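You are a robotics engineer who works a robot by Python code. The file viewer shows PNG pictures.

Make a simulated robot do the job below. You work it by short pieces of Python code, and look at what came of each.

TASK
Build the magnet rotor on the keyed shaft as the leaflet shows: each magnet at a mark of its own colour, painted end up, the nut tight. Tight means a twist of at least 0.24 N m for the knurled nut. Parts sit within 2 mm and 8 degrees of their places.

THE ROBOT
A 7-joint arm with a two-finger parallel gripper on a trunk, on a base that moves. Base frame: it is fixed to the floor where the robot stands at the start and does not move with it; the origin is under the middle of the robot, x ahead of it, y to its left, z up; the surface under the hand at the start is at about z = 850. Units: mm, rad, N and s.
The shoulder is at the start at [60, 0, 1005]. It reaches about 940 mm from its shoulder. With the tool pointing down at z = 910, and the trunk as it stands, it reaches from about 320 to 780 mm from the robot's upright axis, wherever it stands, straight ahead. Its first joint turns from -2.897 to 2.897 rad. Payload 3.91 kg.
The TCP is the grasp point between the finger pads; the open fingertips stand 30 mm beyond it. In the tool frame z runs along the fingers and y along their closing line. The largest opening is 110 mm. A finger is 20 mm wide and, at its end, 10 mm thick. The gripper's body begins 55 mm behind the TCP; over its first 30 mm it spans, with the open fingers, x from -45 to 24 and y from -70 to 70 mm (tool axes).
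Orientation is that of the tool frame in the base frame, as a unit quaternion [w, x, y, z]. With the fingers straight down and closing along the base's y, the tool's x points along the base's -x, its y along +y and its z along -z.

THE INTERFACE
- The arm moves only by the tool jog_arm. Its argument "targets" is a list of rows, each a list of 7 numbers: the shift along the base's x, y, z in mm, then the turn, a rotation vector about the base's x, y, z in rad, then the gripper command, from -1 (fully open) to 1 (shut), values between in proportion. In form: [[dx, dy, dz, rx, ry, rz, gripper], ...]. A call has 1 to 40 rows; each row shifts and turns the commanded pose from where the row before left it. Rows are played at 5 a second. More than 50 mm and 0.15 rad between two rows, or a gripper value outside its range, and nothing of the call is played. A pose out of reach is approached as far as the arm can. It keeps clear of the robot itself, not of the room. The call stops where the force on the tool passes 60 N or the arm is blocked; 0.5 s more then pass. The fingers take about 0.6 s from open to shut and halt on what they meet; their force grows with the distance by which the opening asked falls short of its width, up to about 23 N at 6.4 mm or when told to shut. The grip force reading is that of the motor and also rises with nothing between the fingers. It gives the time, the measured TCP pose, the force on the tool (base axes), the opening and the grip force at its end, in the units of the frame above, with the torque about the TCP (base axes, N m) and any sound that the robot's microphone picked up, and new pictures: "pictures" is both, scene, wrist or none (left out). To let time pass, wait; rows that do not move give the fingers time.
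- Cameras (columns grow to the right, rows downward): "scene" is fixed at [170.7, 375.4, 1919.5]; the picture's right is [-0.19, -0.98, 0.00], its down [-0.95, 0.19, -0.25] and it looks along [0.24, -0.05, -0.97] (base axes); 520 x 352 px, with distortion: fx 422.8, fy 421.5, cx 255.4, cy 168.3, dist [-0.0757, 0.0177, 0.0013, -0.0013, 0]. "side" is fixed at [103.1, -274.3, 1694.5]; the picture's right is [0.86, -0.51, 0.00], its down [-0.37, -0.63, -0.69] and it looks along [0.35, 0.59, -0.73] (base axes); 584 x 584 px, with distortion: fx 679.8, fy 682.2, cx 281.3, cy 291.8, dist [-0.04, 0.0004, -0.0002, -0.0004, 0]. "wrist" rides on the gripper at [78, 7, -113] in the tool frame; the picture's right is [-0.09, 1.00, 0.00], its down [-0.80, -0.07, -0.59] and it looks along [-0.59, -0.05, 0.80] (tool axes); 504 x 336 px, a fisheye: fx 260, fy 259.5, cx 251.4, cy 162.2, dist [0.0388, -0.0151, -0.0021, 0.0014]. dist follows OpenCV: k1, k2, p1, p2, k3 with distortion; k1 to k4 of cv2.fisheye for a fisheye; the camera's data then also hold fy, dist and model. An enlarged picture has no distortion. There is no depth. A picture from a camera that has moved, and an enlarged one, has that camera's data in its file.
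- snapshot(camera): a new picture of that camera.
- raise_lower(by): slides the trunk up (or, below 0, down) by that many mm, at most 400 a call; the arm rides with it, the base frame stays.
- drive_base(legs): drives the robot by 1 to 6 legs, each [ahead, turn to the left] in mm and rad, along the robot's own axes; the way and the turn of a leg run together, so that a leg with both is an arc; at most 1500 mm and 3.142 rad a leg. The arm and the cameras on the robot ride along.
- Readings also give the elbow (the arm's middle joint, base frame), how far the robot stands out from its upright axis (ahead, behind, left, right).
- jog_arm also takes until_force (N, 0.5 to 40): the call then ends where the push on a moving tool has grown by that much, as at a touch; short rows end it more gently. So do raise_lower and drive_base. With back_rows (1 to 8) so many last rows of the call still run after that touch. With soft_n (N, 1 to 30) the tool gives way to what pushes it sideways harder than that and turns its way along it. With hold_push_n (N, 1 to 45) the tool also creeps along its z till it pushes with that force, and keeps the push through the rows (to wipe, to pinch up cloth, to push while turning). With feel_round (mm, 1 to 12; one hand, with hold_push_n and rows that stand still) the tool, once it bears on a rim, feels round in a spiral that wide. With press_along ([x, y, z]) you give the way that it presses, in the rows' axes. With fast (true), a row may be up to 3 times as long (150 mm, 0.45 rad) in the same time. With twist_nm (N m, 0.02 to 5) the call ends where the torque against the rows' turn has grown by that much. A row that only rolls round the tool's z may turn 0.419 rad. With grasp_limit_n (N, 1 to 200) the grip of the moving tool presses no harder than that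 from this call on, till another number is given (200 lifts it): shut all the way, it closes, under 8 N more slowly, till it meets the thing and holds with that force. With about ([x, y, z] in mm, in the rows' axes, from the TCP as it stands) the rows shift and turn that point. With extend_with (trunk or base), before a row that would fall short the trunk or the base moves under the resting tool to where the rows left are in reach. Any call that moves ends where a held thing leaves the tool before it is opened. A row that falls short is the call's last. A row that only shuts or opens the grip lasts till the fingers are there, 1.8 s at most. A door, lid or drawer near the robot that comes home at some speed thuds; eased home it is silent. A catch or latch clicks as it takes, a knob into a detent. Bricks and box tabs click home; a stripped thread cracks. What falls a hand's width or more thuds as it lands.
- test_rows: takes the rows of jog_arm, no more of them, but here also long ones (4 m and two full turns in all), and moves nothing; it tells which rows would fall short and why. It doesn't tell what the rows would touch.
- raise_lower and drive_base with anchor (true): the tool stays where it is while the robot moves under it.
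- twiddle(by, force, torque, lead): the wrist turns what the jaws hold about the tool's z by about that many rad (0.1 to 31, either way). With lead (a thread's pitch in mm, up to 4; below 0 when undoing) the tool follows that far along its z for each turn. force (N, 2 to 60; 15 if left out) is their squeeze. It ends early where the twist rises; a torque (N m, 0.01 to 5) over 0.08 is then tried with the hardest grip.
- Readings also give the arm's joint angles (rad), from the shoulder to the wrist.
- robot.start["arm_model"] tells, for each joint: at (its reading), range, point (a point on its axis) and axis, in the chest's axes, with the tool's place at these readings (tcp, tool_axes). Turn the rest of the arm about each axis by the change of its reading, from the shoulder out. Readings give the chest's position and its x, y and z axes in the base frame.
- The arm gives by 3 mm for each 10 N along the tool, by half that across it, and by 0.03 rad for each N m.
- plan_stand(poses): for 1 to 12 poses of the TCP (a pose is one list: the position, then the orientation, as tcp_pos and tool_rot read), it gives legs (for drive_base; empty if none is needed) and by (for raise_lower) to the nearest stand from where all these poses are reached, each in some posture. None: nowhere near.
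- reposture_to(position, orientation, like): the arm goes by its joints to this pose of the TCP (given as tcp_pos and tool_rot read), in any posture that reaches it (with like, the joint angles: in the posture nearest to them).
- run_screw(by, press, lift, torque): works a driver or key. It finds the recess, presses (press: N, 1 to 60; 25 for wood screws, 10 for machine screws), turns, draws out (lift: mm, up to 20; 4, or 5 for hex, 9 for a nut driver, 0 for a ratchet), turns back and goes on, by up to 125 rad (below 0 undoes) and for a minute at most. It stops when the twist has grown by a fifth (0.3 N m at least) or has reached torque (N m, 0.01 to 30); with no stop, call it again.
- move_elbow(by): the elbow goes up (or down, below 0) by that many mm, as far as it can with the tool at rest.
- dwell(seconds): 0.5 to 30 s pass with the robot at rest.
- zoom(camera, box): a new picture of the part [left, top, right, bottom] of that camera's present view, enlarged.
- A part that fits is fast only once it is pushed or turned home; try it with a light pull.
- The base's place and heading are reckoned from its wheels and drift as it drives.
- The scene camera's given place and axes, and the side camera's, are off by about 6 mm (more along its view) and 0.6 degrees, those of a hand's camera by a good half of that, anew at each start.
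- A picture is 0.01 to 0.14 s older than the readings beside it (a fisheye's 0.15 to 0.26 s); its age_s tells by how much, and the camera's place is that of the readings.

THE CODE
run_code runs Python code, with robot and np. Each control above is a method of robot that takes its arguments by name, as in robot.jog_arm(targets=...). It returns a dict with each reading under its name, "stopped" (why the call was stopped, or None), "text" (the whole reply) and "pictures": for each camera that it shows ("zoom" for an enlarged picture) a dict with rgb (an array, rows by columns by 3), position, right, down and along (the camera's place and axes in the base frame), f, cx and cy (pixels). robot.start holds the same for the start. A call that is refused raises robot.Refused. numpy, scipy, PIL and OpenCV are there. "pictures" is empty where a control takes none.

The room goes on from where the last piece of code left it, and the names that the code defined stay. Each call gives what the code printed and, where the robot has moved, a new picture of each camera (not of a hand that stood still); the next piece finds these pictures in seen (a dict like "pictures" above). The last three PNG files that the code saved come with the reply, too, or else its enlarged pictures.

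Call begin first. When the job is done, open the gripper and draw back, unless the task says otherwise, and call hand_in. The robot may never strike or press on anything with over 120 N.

Request:
begin()

```text
The code runs in /workdir/runs/start0.
time: 0.0
tcp_pos: [247.3, 329.3, 1187.6]
tool_rot: [0.001, 0.0, 1.0, -0.001]
force: [0.3, -0.1, -0.7]
wrist_torque: [0.03, 0.01, -0.01]
gripper_width: 109.9
grip_force: 0.0
joint angles: [-0.182, -0.044, 0.84, 1.686, 0.033, 1.484, 1.018]
elbow: [65.4, 27.8, 1386.2]
trunk travel left (down, up): [-450.0, 160.0]
robot x, y, heading: [-0.9, 0.4, 0.003]
stands out: [301.0, 250.0, 400.0, 258.0]
chest position: [-0.0, -0.7, 1004.2]
chest axes: [[1.0, 0.0, 0.0], [0.0, 1.0, -0.0002], [0.0, 0.0002, 1.0]]
at 0 s; pictures: scene, wrist, side
```

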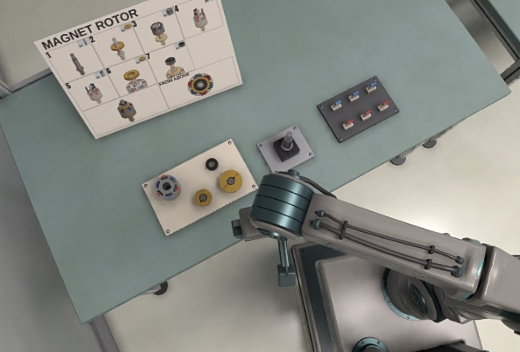

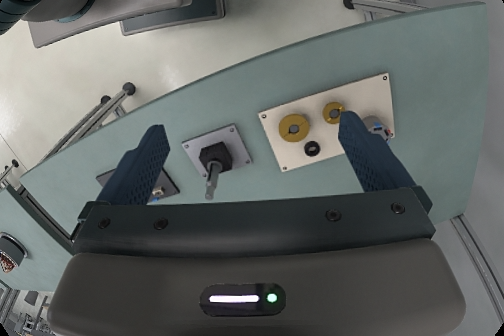

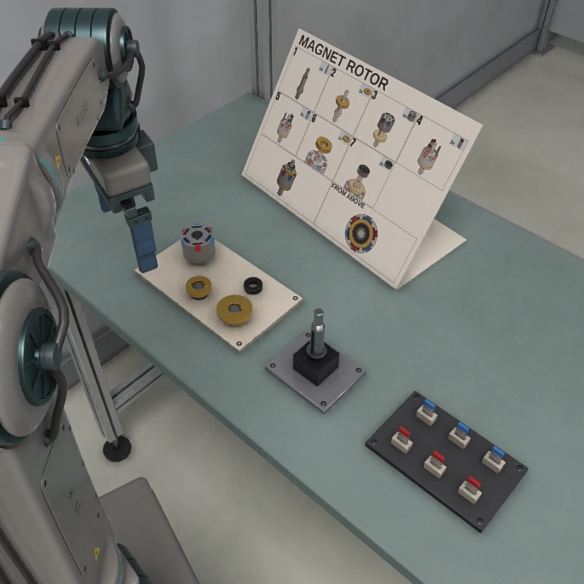

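```python
from PIL import Image
import cv2
print(robot.start.keys())
print(robot.start['arm_model'])
for k,v in robot.start['pictures'].items():
    print(k,{a:(b if a!='rgb' else b.shape) for a,b in v.items()})
def save(p,name,scale=1):
    im=Image.fromarray(p['rgb'] if isinstance(p,dict) else p)
    if scale!=1: im=im.resize((int(im.width*scale),int(im.height*scale)),Image.LANCZOS)
    im.save(name)
r=robot.zoom(camera='side',box=[235,20,495,300]); 
print(r['text']); z=r['pictures']['zoom']; print(z['rgb'].shape)
r=robot.zoom(camera='scene',box=[30,0,250,145])
```

```text
dict_keys(['stopped', 'text', 'time', 'tcp_pos', 'tool_rot', 'force', 'wrist_torque', 'gripper_width', 'grip_force', 'joint angles', 'elbow', 'trunk travel left (down, up)', 'robot x, y, heading', 'stands out', 'chest position', 'chest axes', 'pictures', 'arm_model'])
{'at': [-0.18151, -0.04363, 0.83968, 1.68651, 0.03246, 1.48423, 1.01788], 'range': [[-2.86234, 2.86234], [-1.46608, 2.05949], [-2.56563, 2.56563], [0.03491, 2.56563], [-2.86234, 2.86234], [-2.00713, 2.00713], [-3.00197, 3.00197]], 'point': [[60.0, -0.1, -159.9], [60.0, -0.2, 0.1], [55.1, -1.1, 114.0], [63.4, 29.0, 380.8], [122.7, 127.4, 408.8], [247.2, 329.2, 388.2], [247.2, 329.2, 318.2]], 'axis': [[0.0, 0.0002, -1.0], [-0.1805, 0.9836, 0.0002], [-0.0429, -0.008, 0.999], [-0.8521, 0.5224, -0.0324], [0.5231, 0.8479, -0.0863], [-0.851, 0.5251, 0.0], [0.0, 0.0001, -1.0]], 'slides': [False, False, False, False, False, False, False], 'tcp': [247.2, 329.2, 183.2], 'tool_axes': [[-1.0, 0.0, 0.0], [0.0, 1.0, 0.0001], [0.0, 0.0001, -1.0]]}
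scene {'position': array([ 170.7,  375.4, 1919.5]), 'right': array([-0.1934, -0.9811,  0.    ]), 'down': array([-0.9512,  0.1875, -0.2451]), 'along': array([ 0.2405, -0.0474, -0.9695]), 'f': 422.8, 'cx': 255.4, 'cy': 168.3, 'fy': 421.5, 'dist': array([-0.0757,  0.0177,  0.0013, -0.0013,  0.    ]), 'model': 'radial', 'age_s': 0.098, 'rgb': (352, 520, 3)}
wrist {'position': array([ 169.5,  337.4, 1302.2]), 'right': array([8.700e-02, 9.962e-01, 1.000e-04]), 'down': array([ 0.8011, -0.07  ,  0.5945]), 'along': array([ 0.5923, -0.0517, -0.8041]), 'f': 260.0, 'cx': 251.4, 'cy': 162.2, 'fy': 259.5, 'dist': array([ 0.0388, -0.0151, -0.0021,  0.0014]), 'model': 'fisheye', 'age_s': 0.175, 'rgb': (336, 504, 3)}
side {'position': array([ 103.1, -274.3, 1694.5]), 'right': array([ 0.8619, -0.5071,  0.    ]), 'down': array([-0.3691, -0.6273, -0.6857]), 'along': array([ 0.3478,  0.591 , -0.7278]), 'f': 679.8, 'cx': 281.3, 'cy': 291.8, 'fy': 682.2, 'dist': array([-0.04  ,  0.0004, -0.0002, -0.0004,  0.    ]), 'model': 'radial', 'age_s': 0.12, 'rgb': (584, 584, 3)}
2.07 times; it has an f, cx and cy of its own
(584, 584, 3)
at 0 s; pictures: 002_zoom.png, 003_zoom.png
```

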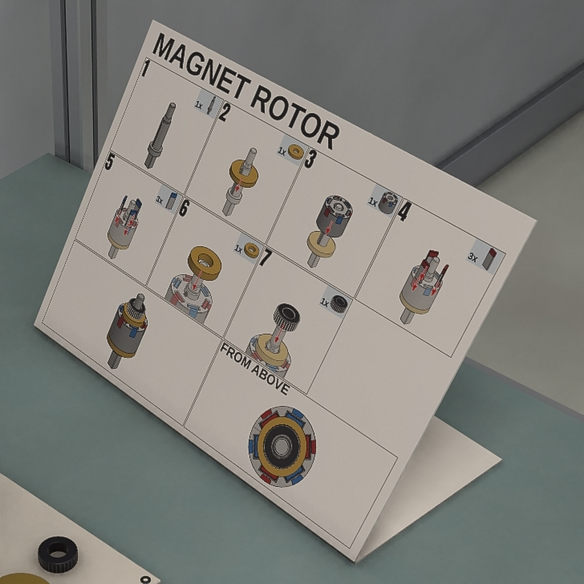

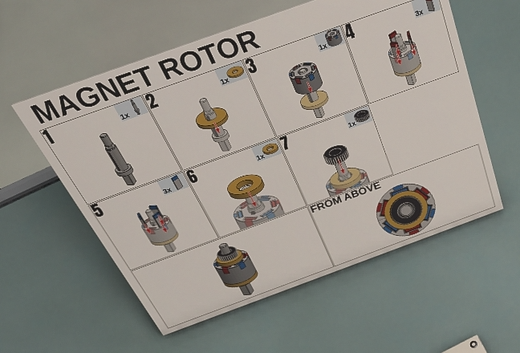

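```python
def zm(cam,box,name=None):
    r=robot.zoom(camera=cam,box=box); z=r['pictures']['zoom']
    if name: save(z,name)
    return z
a=zm('side',[275,45,375,145]);b=zm('side',[360,80,470,190]);c=zm('side',[255,100,355,200]);d=zm('side',[330,140,440,260])
save(np.hstack([a['rgb'],b['rgb']]),'a.png')
print(d['rgb'].shape)
save(c,'c.png'); save(d,'d.png')
```

```text
(584, 584, 3)
at 0 s; pictures: a.png, c.png, d.png
```

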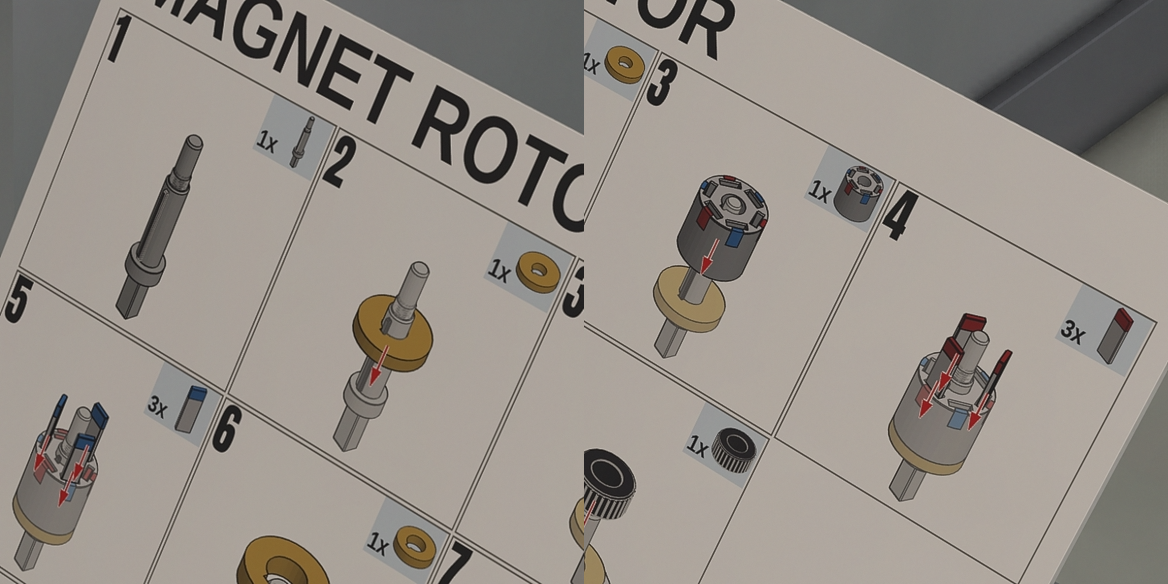

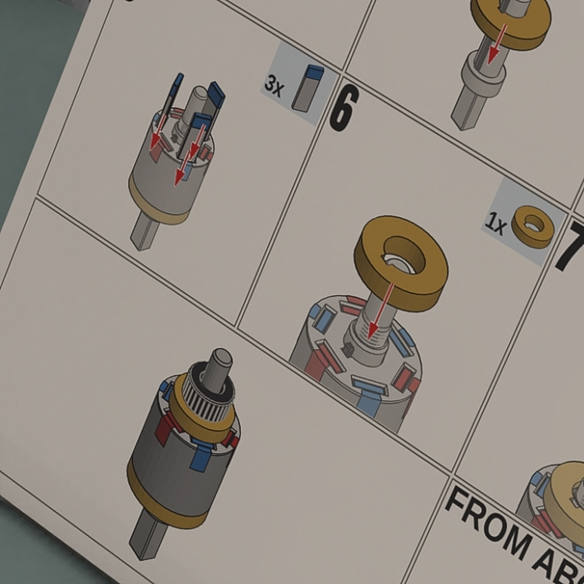

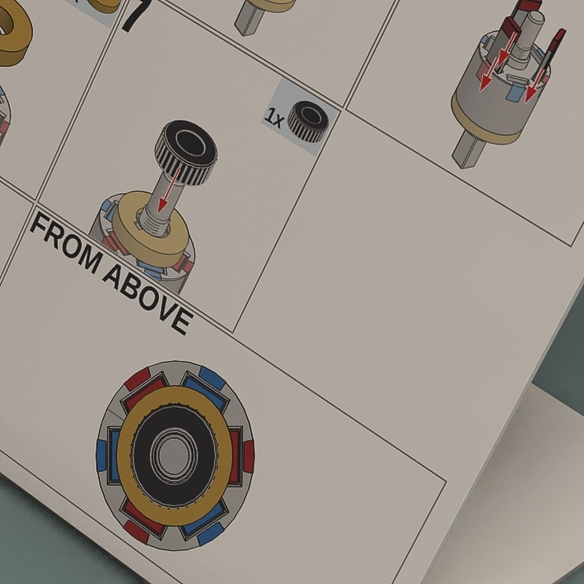

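```python
a=zm('side',[165,210,285,330],'a.png');b=zm('side',[265,300,375,410],'b.png');c=zm('side',[375,385,520,530],'c.png')
```

```text
at 0 s; pictures: a.png, b.png, c.png
```

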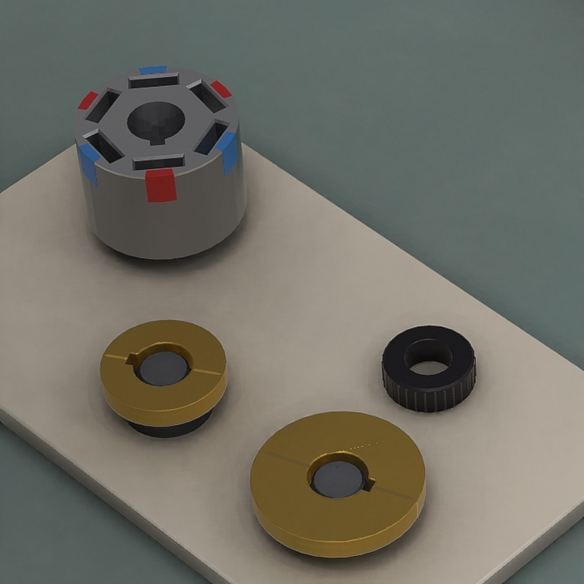

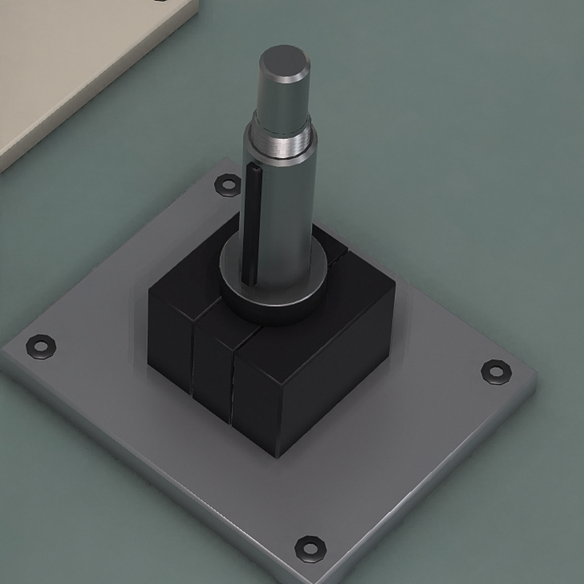

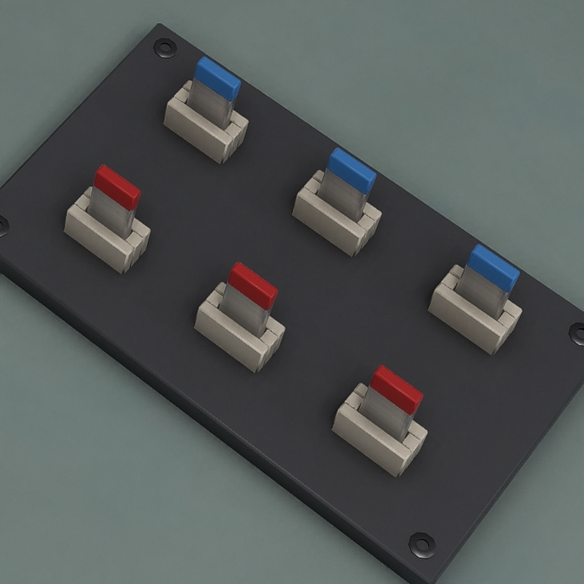

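```python
from scipy.spatial.transform import Rotation as Rot
def Kof(p): return np.array([[p['f'],0,p['cx']],[0,p.get('fy',p['f']),p['cy']],[0,0,1.]])
def Rof(p): return np.array([p['right'],p['down'],p['along']]).T
def undist(p,uv):
    uv=np.array(uv,float).reshape(-1,1,2); K=Kof(p); m=p.get('model')
    if m=='fisheye': n=cv2.fisheye.undistortPoints(uv,K,np.array(p['dist'],float).reshape(4,1))
    elif m=='radial': n=cv2.undistortPoints(uv,K,np.array(p['dist'],float))
    else: n=(uv-K[:2,2])/np.array([K[0,0],K[1,1]])
    return n.reshape(-1,2)
def ray(p,uv):
    n=undist(p,uv); d=np.c_[n,np.ones(len(n))]@Rof(p).T
    d/=np.linalg.norm(d,axis=1)[:,None]
    return d if np.ndim(uv)>1 else d[0]
def proj(p,P):
    P0=np.array(P,float); Pc=(P0.reshape(-1,3)-p['position'])@Rof(p); K=Kof(p); m=p.get('model')
    if m=='fisheye': uv=cv2.fisheye.projectPoints(Pc.reshape(-1,1,3),np.zeros(3),np.zeros(3),K,np.array(p['dist'],float))[0]
    elif m=='radial': uv=cv2.projectPoints(Pc.reshape(-1,1,3),np.zeros(3),np.zeros(3),K,np.array(p['dist'],float))[0]
    else: uv=Pc[:,:2]/Pc[:,2:]*np.array([K[0,0],K[1,1]])+K[:2,2]
    uv=uv.reshape(-1,2)
    return uv if P0.ndim>1 else uv[0]
def onz(p,uv,z):
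    d=ray(p,uv); o=np.array(p['position'])
    return o+d*((z-o[2])/d[...,2])[...,None] if d.ndim>1 else o+d*(z-o[2])/d[2]
def tri(obs):
    A=np.zeros((3,3));b=np.zeros(3)
    for p,uv in obs:
        d=ray(p,uv);M=np.eye(3)-np.outer(d,d);A+=M;b+=M@p['position']
    X=np.linalg.solve(A,b)
    return X,[np.linalg.norm(np.cross(X-p['position'],ray(p,uv))) for p,uv in obs]
np.set_printoptions(precision=2,suppress=True,linewidth=150)
sA,sB,sC=a,b,c
print({k:v for k,v in sA.items() if k!='rgb'})
tA=zm('scene',[140,140,260,240],'a.png');tB=zm('scene',[245,115,325,180],'b.png');tC=zm('scene',[310,70,405,145],'c.png')
```

```text
{'position': array([ 103.1, -274.3, 1694.5]), 'right': array([ 0.86, -0.51,  0.  ]), 'down': array([-0.37, -0.63, -0.69]), 'along': array([ 0.35,  0.59, -0.73]), 'f': 3303.9, 'cx': 566.1, 'cy': 397.6, 'age_s': 0.12}
at 0 s; pictures: a.png, b.png, c.png
```

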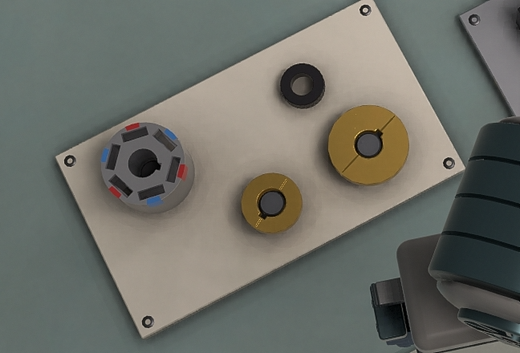

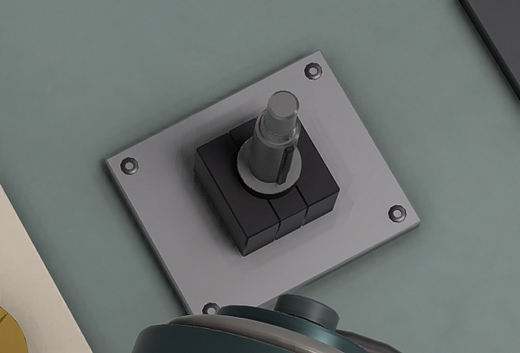

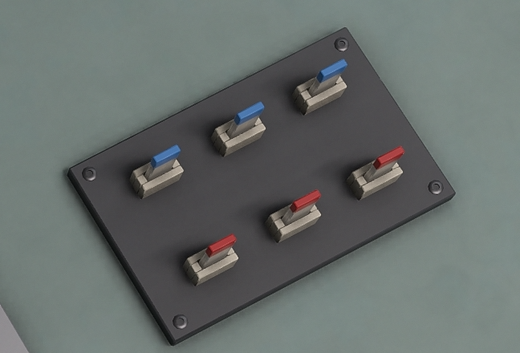

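```python
pts={'core':[(sA,(155,120)),(tA,(143,163))],'small':[(sA,(164,364)),(tA,(272,203))],'big':[(sA,(338,473)),(tA,(369,145))],'nut':[(sA,(429,357)),(tA,(303,85))],
'shafttop':[(sB,(285,61)),(tB,(283,104))],'collar':[(sB,(272,265)),(tB,(270,164))],'scrA':[(sB,(497,371)),(tB,(313,71))],'scrB':[(sB,(311,548)),(tB,(397,213))],'scrC':[(sB,(229,184)),(tB,(129,165))],
'b1':[(sC,(219,71)),(tC,(166,154))],'b2':[(sC,(353,162)),(tC,(250,110))],'b3':[(sC,(495,259)),(tC,(333,68))],
'r1':[(sC,(118,179)),(tC,(222,243))],'r2':[(sC,(253,277)),(tC,(306,199))],'r3':[(sC,(398,381)),(tC,(389,155))],
'ms1':[(sC,(165,47)),(tC,(89,174))],'ms2':[(sC,(422,544)),(tC,(435,187))]}
P0={}
for k,v in pts.items():
    X,e=tri(v);P0[k]=X;print(k,X,np.array(e))
for k,(p,u1,u2) in {'core':(tA,(100,165),(186,161)),'big':(tA,(329,145),(409,145)),'small':(tA,(242,203),(302,203)),'nut':(tA,(280,85),(325,85))}.items():
    print(k,np.linalg.norm(onz(p,u1,P0[k][2])-onz(p,u2,P0[k][2])))
```

```text
core [417.88 546.77 915.94] [0.67 0.67]
small [379.45 466.51 884.31] [0.86 0.86]
big [407.08 391.47 885.33] [0.6 0.6]
nut [462.61 430.8  876.04] [0.63 0.63]
shafttop [465.06 237.36 992.73] [0.7 0.7]
collar [464.48 236.9  908.31] [0.67 0.67]
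scrA [519.47 200.28 864.54] [0.86 0.86]
scrB [440.82 176.33 865.12] [0.99 0.99]
scrC [490.02 297.92 864.44] [0.61 0.61]
b1 [554.32  81.62 902.95] [1.45 1.45]
b2 [570.29  29.13 903.65] [1.94 1.94]
b3 [586.01 -23.38 903.81] [2.02 2.02]
r1 [496.44  64.22 904.08] [1.44 1.44]
r2 [512.31  11.99 903.98] [1.8 1.8]
r3 [528.78 -40.52 903.46] [2.02 2.02]
ms1 [565.51 117.32 864.56] [1.33 1.33]
ms2 [517.46 -76.7  865.7 ] [2.33 2.33]
core 59.44781904810727
big 57.23702059377892
small 42.55158233420666
nut 32.818920145686626
at 0 s; pictures: none, as the robot has not moved
```

```python
sc=robot.start['pictures']['scene']; sd=robot.start['pictures']['side']
for nm,o in {'BL':[(sc,(97,138)),(sd,(242,175))],'BR':[(sc,(243,84)),(sd,(397,288))],'TL':[(sc,(35,42)),(sd,(299,29))]}.items(): print(nm,tri(o))
R0=np.diag([-1.,1,-1])
def Rz(a): return Rot.from_rotvec([0,0,a]).as_matrix()
def Rt(psi): return Rz(np.radians(psi))@R0
def q2R(q): return Rot.from_quat([q[1],q[2],q[3],q[0]]).as_matrix()
def R2q(R):
    q=Rot.from_matrix(R).as_quat(); return [q[3],q[0],q[1],q[2]]
S={'r':robot.start,'g':-1.0}
def gw(w): return float(np.clip(1-2*w/110,-1,1))
def pos(): return np.array(S['r']['tcp_pos'],float)
def rot(): return q2R(S['r']['tool_rot'])
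def yaw():
    R=rot()@R0.T; return np.degrees(np.arctan2(R[1,0]-R[0,1],R[0,0]+R[1,1]))
def rep(tag=''):
    r=S['r']; R=rot()
    print(tag,'t',r['time'],'pos',pos(),'yaw %.2f'%yaw(),'tilt',np.degrees(R[:2,2]),'F',r['force'],'T',r['wrist_torque'],'w',r['gripper_width'],'gf',r['grip_force'],'stop',r['stopped'])
def jog(rows,**kw):
    rows=[[float(x) for x in r] for r in rows]
    r=robot.jog_arm(targets=rows,**kw); S['r']=r; S['g']=rows[-1][6]
    return r
def mkrows(dp,rv,g,step=30,astep=0.12,still=0):
    n=int(max(1,np.ceil(np.linalg.norm(dp)/step),np.ceil(np.linalg.norm(rv)/astep)))
    return [list(np.array(dp)/n)+list(np.array(rv)/n)+[g] for i in range(n)]+[[0]*6+[g]]*still
def goto(p=None,R=None,g=None,step=30,astep=0.12,still=0,via=None,**kw):
    g=S['g'] if g is None else g
    dp=np.zeros(3) if p is None else np.array(p,float)-pos()
    if R is None: rv=np.zeros(3)
    else:
        if np.isscalar(R): R=Rt(R)
        rv=Rot.from_matrix(R@rot().T).as_rotvec()
    rows=mkrows(dp,rv,g,step,astep,still)
    for i in range(0,len(rows),40):
        r=jog(rows[i:i+40],**kw)
        if r['stopped']: print('STOP',r['stopped']); break
    return r
def rel(dp=(0,0,0),dyaw=0,g=None,step=30,astep=0.12,still=0,**kw):
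    g=S['g'] if g is None else g
    rows=mkrows(np.array(dp,float),np.array([0,0,np.radians(dyaw)]),g,step,astep,still)
    for i in range(0,len(rows),40):
        r=jog(rows[i:i+40],**kw)
        if r['stopped']: print('STOP',r['stopped']); break
    return r
r=goto([440,230,1130],17); rep(); print(r['text'])
r=goto([440,230,1070],17); rep()
print(r['tool_rot'],r['tcp_pos'])
```

```text
BL (array([596.76, 720.43, 860.5 ]), [np.float64(0.04248047548823296), np.float64(0.042480475488232326)])
BR (array([674.19, 310.56, 861.04]), [np.float64(0.6659502889055772), np.float64(0.6659502889056765)])
TL (array([ 744.12,  752.03, 1116.3 ]), [np.float64(1.0325744752129251), np.float64(1.0325744752128245)])
 t 2.1 pos [ 440.6  230.7 1129.7] yaw 17.02 tilt [-0.36  0.06] F [0.1, 0.4, -0.3] T [0.02, -0.01, 0.03] w 109.9 gf 0.0 stop None
time: 2.1
tcp_pos: [440.6, 230.7, 1129.7]
tool_rot: [-0.003, -0.148, 0.989, 0.001]
force: [0.1, 0.4, -0.3]
wrist_torque: [0.02, -0.01, 0.03]
gripper_width: 109.9
grip_force: 0.0
joint angles: [0.0, 0.188, 0.632, 1.632, -0.106, 1.363, 0.347]
elbow: [160.3, 25.8, 1374.0]
joints allow a turn about the tool's z of: [2.618, -4.189]
trunk travel left (down, up): [-450.0, 160.0]
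robot x, y, heading: [-0.9, 0.4, 0.003]
stands out: [497.0, 250.0, 301.0, 258.0]
chest position: [-0.1, -0.6, 1004.2]
chest axes: [[1.0, -0.0001, 0.0002], [0.0001, 1.0, -0.0003], [-0.0002, 0.0003, 1.0]]
 t 3.0 pos [ 439.3  230.7 1070. ] yaw 17.02 tilt [0.23 0.03] F [-0.3, 0.3, 0.3] T [0.01, 0.03, 0.0] w 109.9 gf 0.1 stop None
[0.002, -0.148, 0.989, 0.0] [439.3, 230.7, 1070.0]
at 3 s; pictures: scene, wrist, side
```

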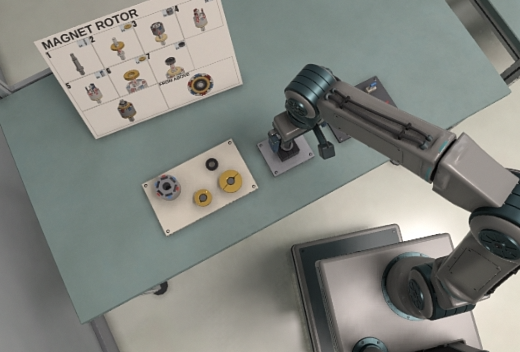

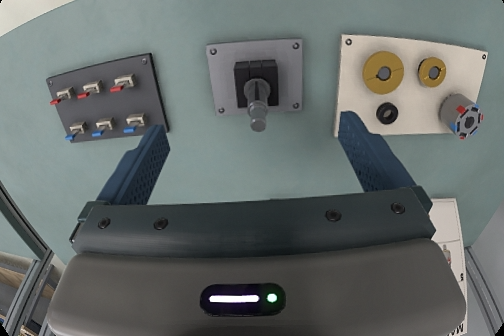

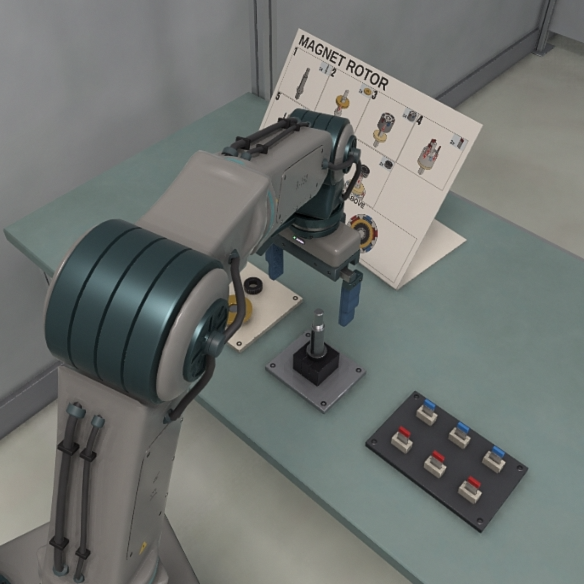

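```python
w=zm('wrist',[195,30,315,140],'a.png'); print({k:v for k,v in w.items() if k!='rgb'}, w['rgb'].shape)
print(robot.dwell(seconds=0.5)['text'])
for i in range(3):
    r=jog([[0]*6+[-1]]); rep('zero')
for d in [(0.5,0,0),(0.5,0,0),(0.5,0,0),(0,0.5,0),(0,0.5,0),(-0.5,0,0),(-0.5,0,0),(-0.5,0,0),(0,-0.5,0),(0,-0.5,0)]:
    r=rel(d); rep(str(d))
```

```text
{'position': array([ 362.1,  214.7, 1181.9]), 'right': array([-0.21,  0.98, -0.  ]), 'down': array([0.79, 0.17, 0.6 ]), 'along': array([ 0.58,  0.12, -0.8 ]), 'f': 987.7, 'cx': 236.2, 'cy': 572.9, 'age_s': 0.199} (504, 504, 3)
time: 3.5
tcp_pos: [439.3, 230.6, 1070.4]
tool_rot: [0.002, -0.148, 0.989, 0.0]
force: [-0.5, 0.2, 0.3]
mean force: [0.23, 0.03, 0.23]
wrist_torque: [-0.03, -0.03, 0.02]
gripper_width: 109.9
grip_force: 0.0
joint angles: [-0.014, 0.213, 0.618, 1.778, -0.134, 1.19, 0.374]
elbow: [168.5, 22.6, 1368.3]
trunk travel left (down, up): [-450.0, 160.0]
robot x, y, heading: [-0.9, 0.4, 0.003]
stands out: [494.0, 250.0, 300.0, 258.0]
chest position: [0.1, -0.8, 1004.2]
chest axes: [[1.0, 0.0, -0.0001], [0.0, 1.0, -0.0001], [0.0001, 0.0001, 1.0]]
zero t 3.7 pos [ 439.3  230.7 1070.5] yaw 17.02 tilt [0.23 0.03] F [-0.4, 0.5, 0.2] T [0.01, 0.0, -0.03] w 109.9 gf 0.1 stop None
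zero t 4.0 pos [ 438.6  229.5 1069.7] yaw 17.02 tilt [0.23 0.03] F [-0.2, 0.4, -0.2] T [0.02, -0.02, 0.03] w 109.9 gf 0.0 stop None
zero t 4.3 pos [ 438.6  229.5 1069.6] yaw 17.02 tilt [0.23 0.03] F [0.2, 0.1, 0.3] T [0.01, 0.02, 0.0] w 109.9 gf 0.0 stop None
(0.5, 0, 0) t 5.0 pos [ 440.3  229.4 1070.4] yaw 17.02 tilt [0.23 0.03] F [1.0, 0.3, 0.1] T [0.03, 0.03, 0.02] w 109.9 gf 0.1 stop None
(0.5, 0, 0) t 5.2 pos [ 440.2  229.4 1070.5] yaw 17.02 tilt [0.23 0.03] F [0.8, -0.4, 1.1] T [0.01, -0.03, -0.01] w 109.9 gf 0.1 stop None
(0.5, 0, 0) t 5.5 pos [ 440.1  229.4 1070.5] yaw 17.02 tilt [0.23 0.03] F [0.1, 0.4, 0.6] T [-0.03, 0.0, 0.04] w 109.9 gf 0.0 stop None
(0, 0.5, 0) t 6.1 pos [ 441.4  230.1 1070.5] yaw 17.02 tilt [0.23 0.03] F [-0.4, 0.4, -0.2] T [0.03, -0.01, 0.01] w 109.9 gf 0.1 stop None
(0, 0.5, 0) t 6.3 pos [ 441.3  230.1 1070.6] yaw 17.02 tilt [0.23 0.03] F [0.6, 0.7, -0.2] T [-0.03, 0.0, 0.02] w 109.9 gf 0.1 stop None
(-0.5, 0, 0) t 6.8 pos [ 441.7  228.7 1070.3] yaw 17.02 tilt [0.23 0.03] F [-0.2, 0.4, 0.4] T [-0.01, -0.01, 0.02] w 109.9 gf 0.1 stop None
(-0.5, 0, 0) t 7.0 pos [ 441.8  228.7 1070.3] yaw 17.02 tilt [0.23 0.03] F [1.0, -0.1, 0.2] T [-0.02, 0.01, 0.0] w 109.9 gf 0.1 stop None
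(-0.5, 0, 0) t 7.5 pos [ 438.8  231.  1070.8] yaw 17.02 tilt [0.23 0.03] F [0.3, 0.2, 0.3] T [0.0, 0.01, 0.0] w 109.9 gf 0.0 stop None
(0, -0.5, 0) t 8.0 pos [ 439.4  228.9 1071.1] yaw 17.25 tilt [ 0.13 -0.1 ] F [-0.4, -0.1, 0.2] T [0.03, -0.06, -0.04] w 109.9 gf 0.1 stop None
(0, -0.5, 0) t 8.3 pos [ 439.5  228.8 1071.1] yaw 16.91 tilt [ 0.13 -0.1 ] F [0.4, 1.1, -0.4] T [-0.02, 0.01, 0.01] w 109.9 gf 0.0 stop None
at 8 s; pictures: scene, wrist, side, a.png
```

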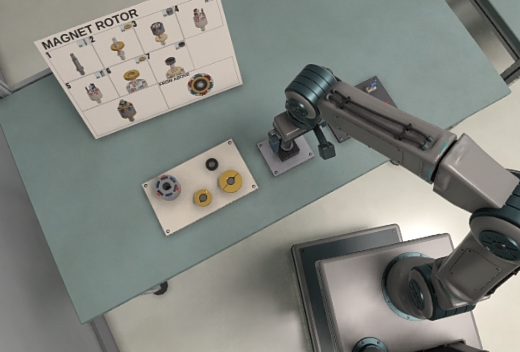

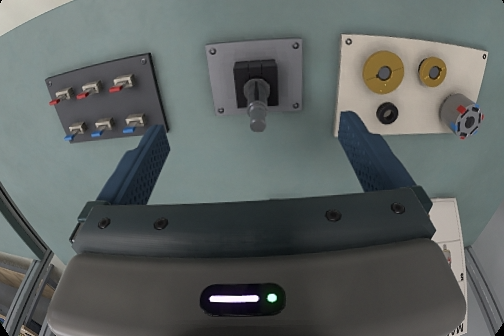

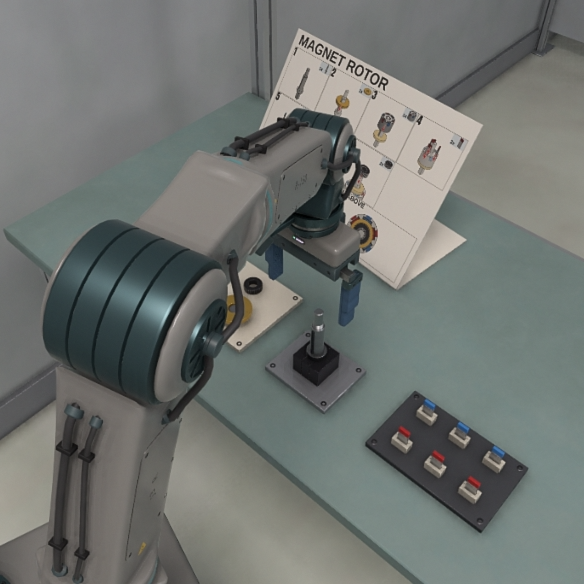

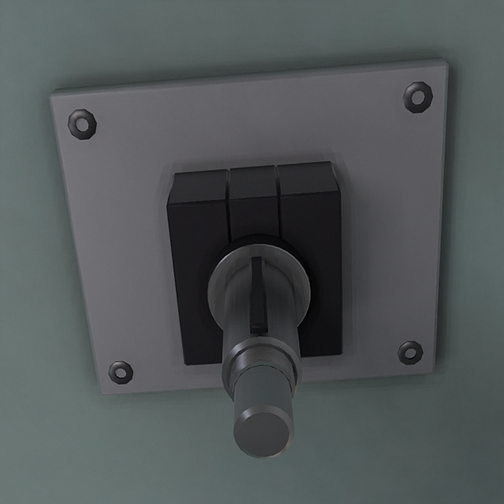

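```python
C={'p':np.array([439.45,229.3,1070.35]),'R':None}
# commanded rotation estimate: last reading errors averaged later
C['R']=Rt(17.0)
LOG=[]
def jog(rows,**kw):
    rows=[[float(x) for x in r] for r in rows]
    r=robot.jog_arm(targets=rows,**kw); S['r']=r; S['g']=rows[-1][6]
    if r['stopped'] is None and not any(k in kw for k in('hold_push_n','soft_n','about')):
        for x in rows:
            C['p']=C['p']+np.array(x[:3]); C['R']=Rot.from_rotvec(x[3:6]).as_matrix()@C['R']
        LOG.append(np.r_[pos()-C['p'],np.degrees(Rot.from_matrix(rot()@C['R'].T).as_rotvec())])
    else:
        C['p']=pos(); C['R']=rot(); LOG.clear()
    return r
def goto(p=None,R=None,g=None,step=30,astep=0.12,still=0,**kw):
    g=S['g'] if g is None else g
    dp=np.zeros(3) if p is None else np.array(p,float)-C['p']
    if R is None: rv=np.zeros(3)
    else:
        if np.isscalar(R): R=Rt(R)
        rv=Rot.from_matrix(R@C['R'].T).as_rotvec()
    rows=mkrows(dp,rv,g,step,astep,still)
    for i in range(0,len(rows),40):
        r=jog(rows[i:i+40],**kw)
        if r['stopped']: print('STOP',r['stopped']); break
    return r
def gray(p): return cv2.cvtColor(p['rgb'],cv2.COLOR_RGB2GRAY).astype(np.float32)
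def shift(a,b,box):
    x0,y0,x1,y1=box
    W=np.eye(2,3,dtype=np.float32); W[0,2]=x0;W[1,2]=y0
    t=cv2.GaussianBlur(gray(a),(0,0),1)[y0:y1,x0:x1]; g=cv2.GaussianBlur(gray(b),(0,0),1)
    m=cv2.matchTemplate(g,t,cv2.TM_CCOEFF_NORMED); loc=cv2.minMaxLoc(m)[3]; W[0,2]=loc[0];W[1,2]=loc[1]
    _,W=cv2.findTransformECC(t,g,W,cv2.MOTION_TRANSLATION,(3,100,1e-6),None,1)
    return np.array([W[0,2]-x0,W[1,2]-y0])
box=[195,30,315,140]
ref=zm('wrist',box)
for d in [(0,0.5,0),(0,0.5,0),(0,0.5,0),(0,0.5,0),(0,-0.5,0),(0,-0.5,0),(0,-1,0),(0.5,0,0),(0.5,0,0),(-1,0,0),(0,30,0),(0,-30,0),(0,-30,0),(0,30,0),(0,0,30),(0,0,-30),(30,0,0),(-30,0,0)]:
    r=rel(d,still=2); w=zm('wrist',box)
    if np.linalg.norm(C['p']-[439.45,229.3,1070.35])<5:
        print(d,C['p'],pos()-C['p'],shift(ref,w,(190,220,330,470))/987.7*230, shift(ref,w,(60,60,460,150))/987.7*320)
print(np.mean(LOG,0),np.std(LOG,0))
save(w,'a.png')
```

```text
(0, 0.5, 0) [ 439.45  229.8  1070.35] [ 0.05 -0.9   0.75] [-0.04 -0.01] [-0.04  0.01]
(0, 0.5, 0) [ 439.45  230.3  1070.35] [-0.35 -0.2   0.15] [-1.01 -0.35] [-1.2 -0.5]
(0, 0.5, 0) [ 439.45  230.8  1070.35] [0.35 0.2  0.65] [-0.99 -0.64] [-1.19 -0.75]
(0, 0.5, 0) [ 439.45  231.3  1070.35] [0.05 0.6  1.55] [-1.81 -1.01] [-2.22 -1.22]
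(0, -0.5, 0) [ 439.45  230.8  1070.35] [0.25 0.7  0.05] [-1.35 -0.73] [-1.62 -0.87]
(0, -0.5, 0) [ 439.45  230.3  1070.35] [ 0.85  0.   -0.05] [-0.64 -0.39] [-0.77 -0.42]
(0, -1, 0) [ 439.45  229.3  1070.35] [-0.25  1.9   0.15] [ 0.09 -0.07] [0.11 0.01]
(0.5, 0, 0) [ 439.95  229.3  1070.35] [-0.35  2.    0.15] [ 0.31 -0.91] [ 0.37 -1.19]
(0.5, 0, 0) [ 440.45  229.3  1070.35] [-0.45  0.    0.75] [ 0.19 -1.3 ] [ 0.22 -1.77]
(-1, 0, 0) [ 439.45  229.3  1070.35] [0.85 0.6  0.35] [-0.3  -0.49] [-0.35 -0.66]
(0, -30, 0) [ 439.45  229.3  1070.35] [-1.05 -0.5   0.15] [-0.21  0.33] [-0.3   0.36]
(0, 30, 0) [ 439.45  229.3  1070.35] [0.45 0.9  1.35] [0.62 0.26] [0.81 0.51]
(0, 0, -30) [ 439.45  229.3  1070.35] [-0.35  1.   -0.25] [-0.11 -0.7 ] [-0.05 -0.68]
(-30, 0, 0) [ 439.45  229.3  1070.35] [ 0.75  0.6  -0.85] [ 0.15 -0.79] [ 0.14 -1.15]
[-0.07  0.56  0.43 -0.1  -0.13 -0.07] [0.62 0.85 0.74 0.   0.   0.04]
at 22 s; pictures: scene, wrist, side, a.png
```

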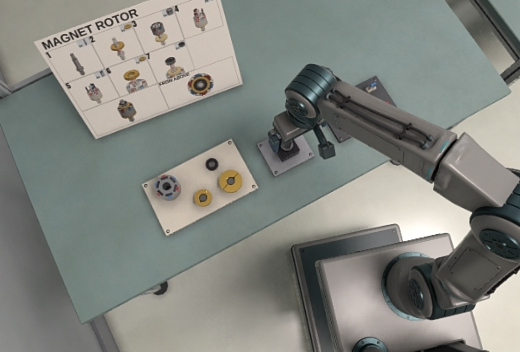

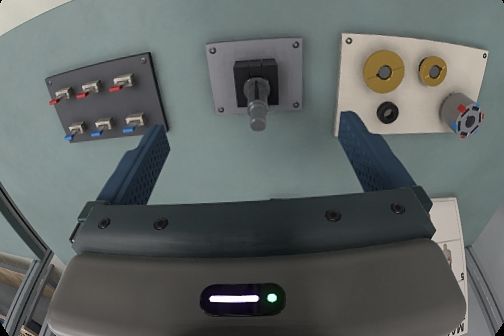

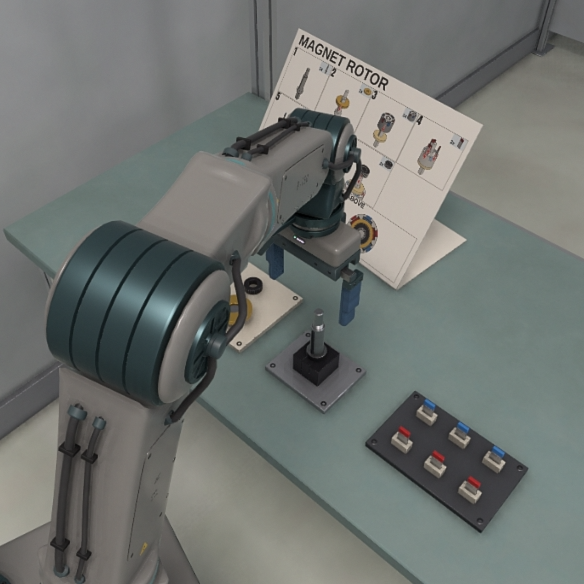

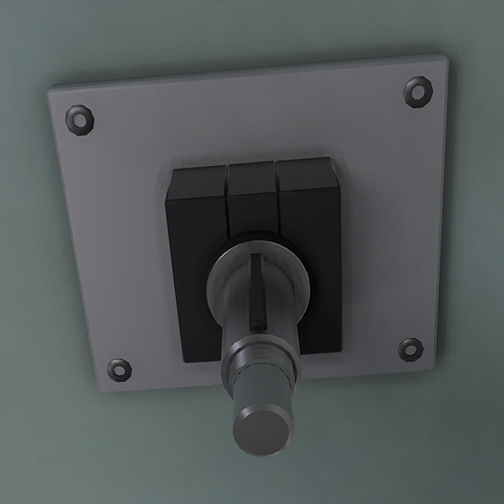

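```python
import time,datetime
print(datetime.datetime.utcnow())
t0=time.time(); ref=zm('wrist',box); print('zoom time',time.time()-t0)
Xs=P0['scrA']*0.5+P0['scrC']*0.5; Xs=np.array([425,225,864.])
for d in [(0,0.5,0),(0,0.5,0),(0,0.5,0),(0,-1.5,0),(0.5,0,0),(0.5,0,0),(-1,0,0),(0,30,0),(0,-30,0),(0,0,30),(0,0,-30)]:
    r=rel(d,still=2); w=zm('wrist',box)
    if np.linalg.norm(C['p']-[439.45,229.3,1070.35])<5:
        print(d,pos()-C['p'],w['position']-C['p'],np.round(w['along'],4).tolist(),np.round(w['right'],4).tolist(),'pred',proj(w,Xs)-proj(ref,Xs),'meas',shift(ref,w,(60,60,460,150)))
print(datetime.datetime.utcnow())
save(w,'a.png')
```

```text
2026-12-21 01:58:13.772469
zoom time 1.502638816833496
(0, 0.5, 0) [ 0.85  0.2  -0.95] [-77.15 -15.1  114.45] [0.5815, 0.1228, -0.8042] [-0.2095, 0.9778, -0.0021] pred [-0.65  0.43] meas [-1.06  2.77]
(0, 0.5, 0) [0.85 1.6  0.85] [-77.45 -14.7  114.05] [0.5827, 0.1227, -0.8034] [-0.208, 0.9781, -0.0015] pred [-4.14 -0.53] meas [-4.52  1.07]
(0, 0.5, 0) [0.85 1.   0.75] [-77.35 -15.2  114.05] [0.5827, 0.1227, -0.8034] [-0.208, 0.9781, -0.0015] pred [-4.07 -0.89] meas [-4.37  1.23]
(0, -1.5, 0) [-0.75  2.   -0.35] [-78.05 -15.1  112.95] [0.5836, 0.1248, -0.8024] [-0.2103, 0.9776, -0.001] pred [-1.04  1.24] meas [-1.81  2.63]
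(0.5, 0, 0) [-1.25  2.   -0.35] [-78.65 -15.   113.05] [0.5836, 0.1247, -0.8024] [-0.2103, 0.9776, -0.0011] pred [-1.33  1.55] meas [-1.88  2.47]
(0.5, 0, 0) [ 0.65 -0.2  -0.65] [-77.95 -16.7  112.25] [0.5839, 0.1233, -0.8024] [-0.208, 0.9781, -0.001] pred [ 5.47 -0.72] meas [2.47 0.23]
(-1, 0, 0) [0.15 0.4  0.15] [-76.85 -16.   113.15] [0.5831, 0.1224, -0.8031] [-0.2073, 0.9783, -0.0015] pred [ 3.94 -0.85] meas [0.58 3.58]
(0, -30, 0) [-0.75  0.1   0.45] [-77.55 -14.3  111.65] [0.5828, 0.1238, -0.8032] [-0.2091, 0.9779, -0.001] pred [-3.09  1.57] meas [-0.82  3.24]
(0, 0, -30) [-1.75 -0.6   0.25] [-78.95 -16.5  112.45] [0.5835, 0.123, -0.8028] [-0.2081, 0.9782, -0.0013] pred [3.74 6.65] meas [ 0.94 11.43]
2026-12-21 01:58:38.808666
at 30 s; pictures: scene, wrist, side, a.png
```

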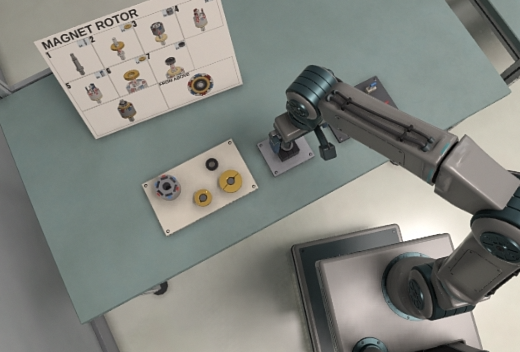

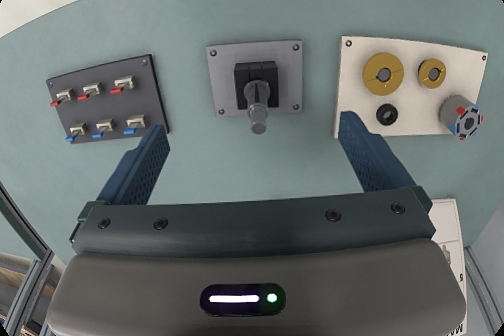

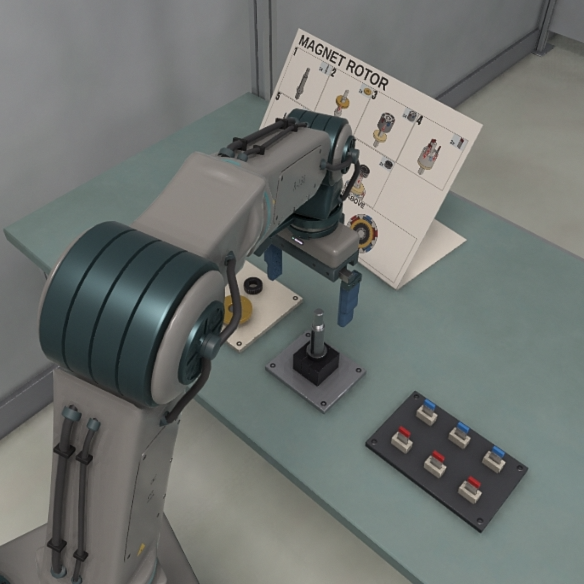

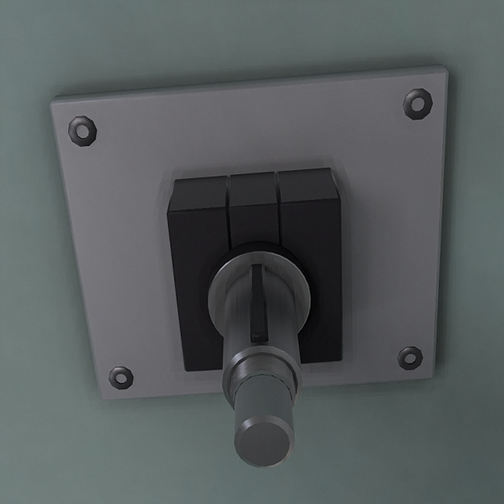

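```python
LM={'s0':P0['scrA'],'s1':P0['scrB'],'s2':P0['scrC'],'s3':P0['scrB']+P0['scrC']-P0['scrA'],'m0':P0['ms1'],'m1':P0['ms2']}
off=P0['ms1']-onz(tC,(89,174),864.5)
LM['m2']=onz(tC,(341,44),864.5)+off; LM['m3']=onz(tC,(180,321),864.5)+off
off=P0['nut']-onz(tA,(303,85),876)
for i,uv in enumerate([(365,10),(448,163),(69,161),(147,322)]): LM['t%d'%i]=onz(tA,uv,864.5)+off
for k,v in LM.items(): print(k,v)
OBJ={k:P0[k] for k in ['core','small','big','nut','shafttop','collar','b1','b2','b3','r1','r2','r3']}
VIEWS=[]
def cover(uvs,size=96,margin=14):
    uvs=[np.array(u) for u in uvs]; boxes=[]
    while uvs:
        best=None
        for a_ in uvs:
            for b_ in uvs:
                x0=a_[0]-margin;y0=b_[1]-margin
                ins=[i for i,u in enumerate(uvs) if x0+margin-1e-6<=u[0]<=x0+size-margin and y0+margin-1e-6<=u[1]<=y0+size-margin]
                if ins and (best is None or len(ins)>len(best)): best=ins
        U=np.array([uvs[i] for i in best]); c_=(U.min(0)+U.max(0))/2
        x0=int(np.clip(c_[0]-size/2,0,504-size));y0=int(np.clip(c_[1]-size/2,0,336-size))
        boxes.append([x0,y0,x0+size,y0+size]); uvs=[u for i,u in enumerate(uvs) if i not in best]
    return boxes
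def view(objs=None,extra=(),size=96,lm=True,keep=True):
    r=robot.dwell(seconds=0.5); S['r']=r
    full=robot.snapshot(camera='wrist')['pictures']['wrist']
    pts=list(LM.values()) if lm else []
    pts+= [OBJ[k] for k in (objs or [])]
    uvs=[]
    for X in pts:
        if (X-full['position'])@full['along']<30: continue
        u=proj(full,X)
        if 40<u[0]<464 and 8<u[1]<195: uvs.append(u)
    zs=[zm('wrist',b_) for b_ in cover(uvs,size)+[list(e) for e in extra]]
    v={'full':full,'zs':zs,'Cp':C['p'].copy(),'CR':C['R'].copy(),'p':pos(),'R':rot(),'w':r['gripper_width'],'joints':r['joint angles']}
    if keep: VIEWS.append(v)
    return v
def sheet(ims,name,cols=4,sc=1.0):
    ims=[(i['rgb'] if isinstance(i,dict) else i) for i in ims]
    if sc!=1: ims=[cv2.resize(i,None,fx=sc,fy=sc,interpolation=cv2.INTER_AREA if sc<1 else cv2.INTER_CUBIC) for i in ims]
    h=max(i.shape[0] for i in ims);w_=max(i.shape[1] for i in ims);cols=min(cols,len(ims));rows=-(-len(ims)//cols)
    o=np.zeros((h*rows,w_*cols,3),np.uint8)
    for n,i in enumerate(ims): o[(n//cols)*h:(n//cols)*h+i.shape[0],(n%cols)*w_:(n%cols)*w_+i.shape[1]]=i
    Image.fromarray(o).save(name)
def cam_at(X,psi,z,back=25):
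    return np.array([X[0]-back*np.cos(np.radians(psi)),X[1]-back*np.sin(np.radians(psi)),z])
t0=time.time()
for psi,z,back in [(17,1050,0),(-25,1055,10),(-70,1050,5),(-110,1060,10)]:
    goto(cam_at(P0['shafttop'],psi,z,back),psi,still=2); rep(); v=view(['shafttop','collar']); print(len(v['zs']),v['joints'],time.time()-t0)
sheet([v['full'] for v in VIEWS],'a.png',2)
```

```text
s0 [519.47 200.28 864.54]
s1 [440.82 176.33 865.12]
s2 [490.02 297.92 864.44]
s3 [411.37 273.97 865.02]
m0 [565.51 117.32 864.56]
m1 [517.46 -76.7  865.7 ]
m2 [616.89 -47.91 864.56]
m3 [468.12  87.19 864.56]
t0 [513.99 376.2  864.54]
t1 [387.54 337.79 864.54]
t2 [442.35 608.17 864.54]
t3 [315.96 569.16 864.54]
 t 30.9 pos [ 465.2  235.6 1050.3] yaw 17.02 tilt [ 0.13 -0.1 ] F [0.8, -0.9, 0.3] T [0.0, -0.01, -0.04] w 109.9 gf 0.0 stop None
7 [-0.035, 0.3, 0.609, 1.731, -0.188, 1.166, 0.4] 11.483692646026611
 t 33.2 pos [ 454.4  242.6 1056.5] yaw -25.18 tilt [ 0.06 -0.25] F [0.5, 0.3, -0.2] T [0.0, -0.03, 0.01] w 109.9 gf 0.1 stop None
5 [-0.148, 0.267, 0.485, 1.735, -0.136, 1.175, 1.108] 21.542882204055786
 t 35.8 pos [ 462.8  242.5 1050.8] yaw -69.89 tilt [ 0.06 -0.32] F [0.3, 0.0, 0.3] T [0.02, 0.05, -0.02] w 109.9 gf 0.0 stop None
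4 [-0.215, 0.281, 0.401, 1.723, -0.124, 1.164, 1.871] 30.353683471679688
 t 37.9 pos [ 468.8  248.1 1059.6] yaw -110.11 tilt [-0.19 -0.13] F [0.5, -0.8, 0.3] T [-0.01, -0.02, 0.02] w 109.9 gf 0.1 stop None
5 [-0.316, 0.286, 0.283, 1.676, -0.086, 1.199, 2.539] 39.71629571914673
at 38 s; pictures: scene, wrist, side, a.png
```

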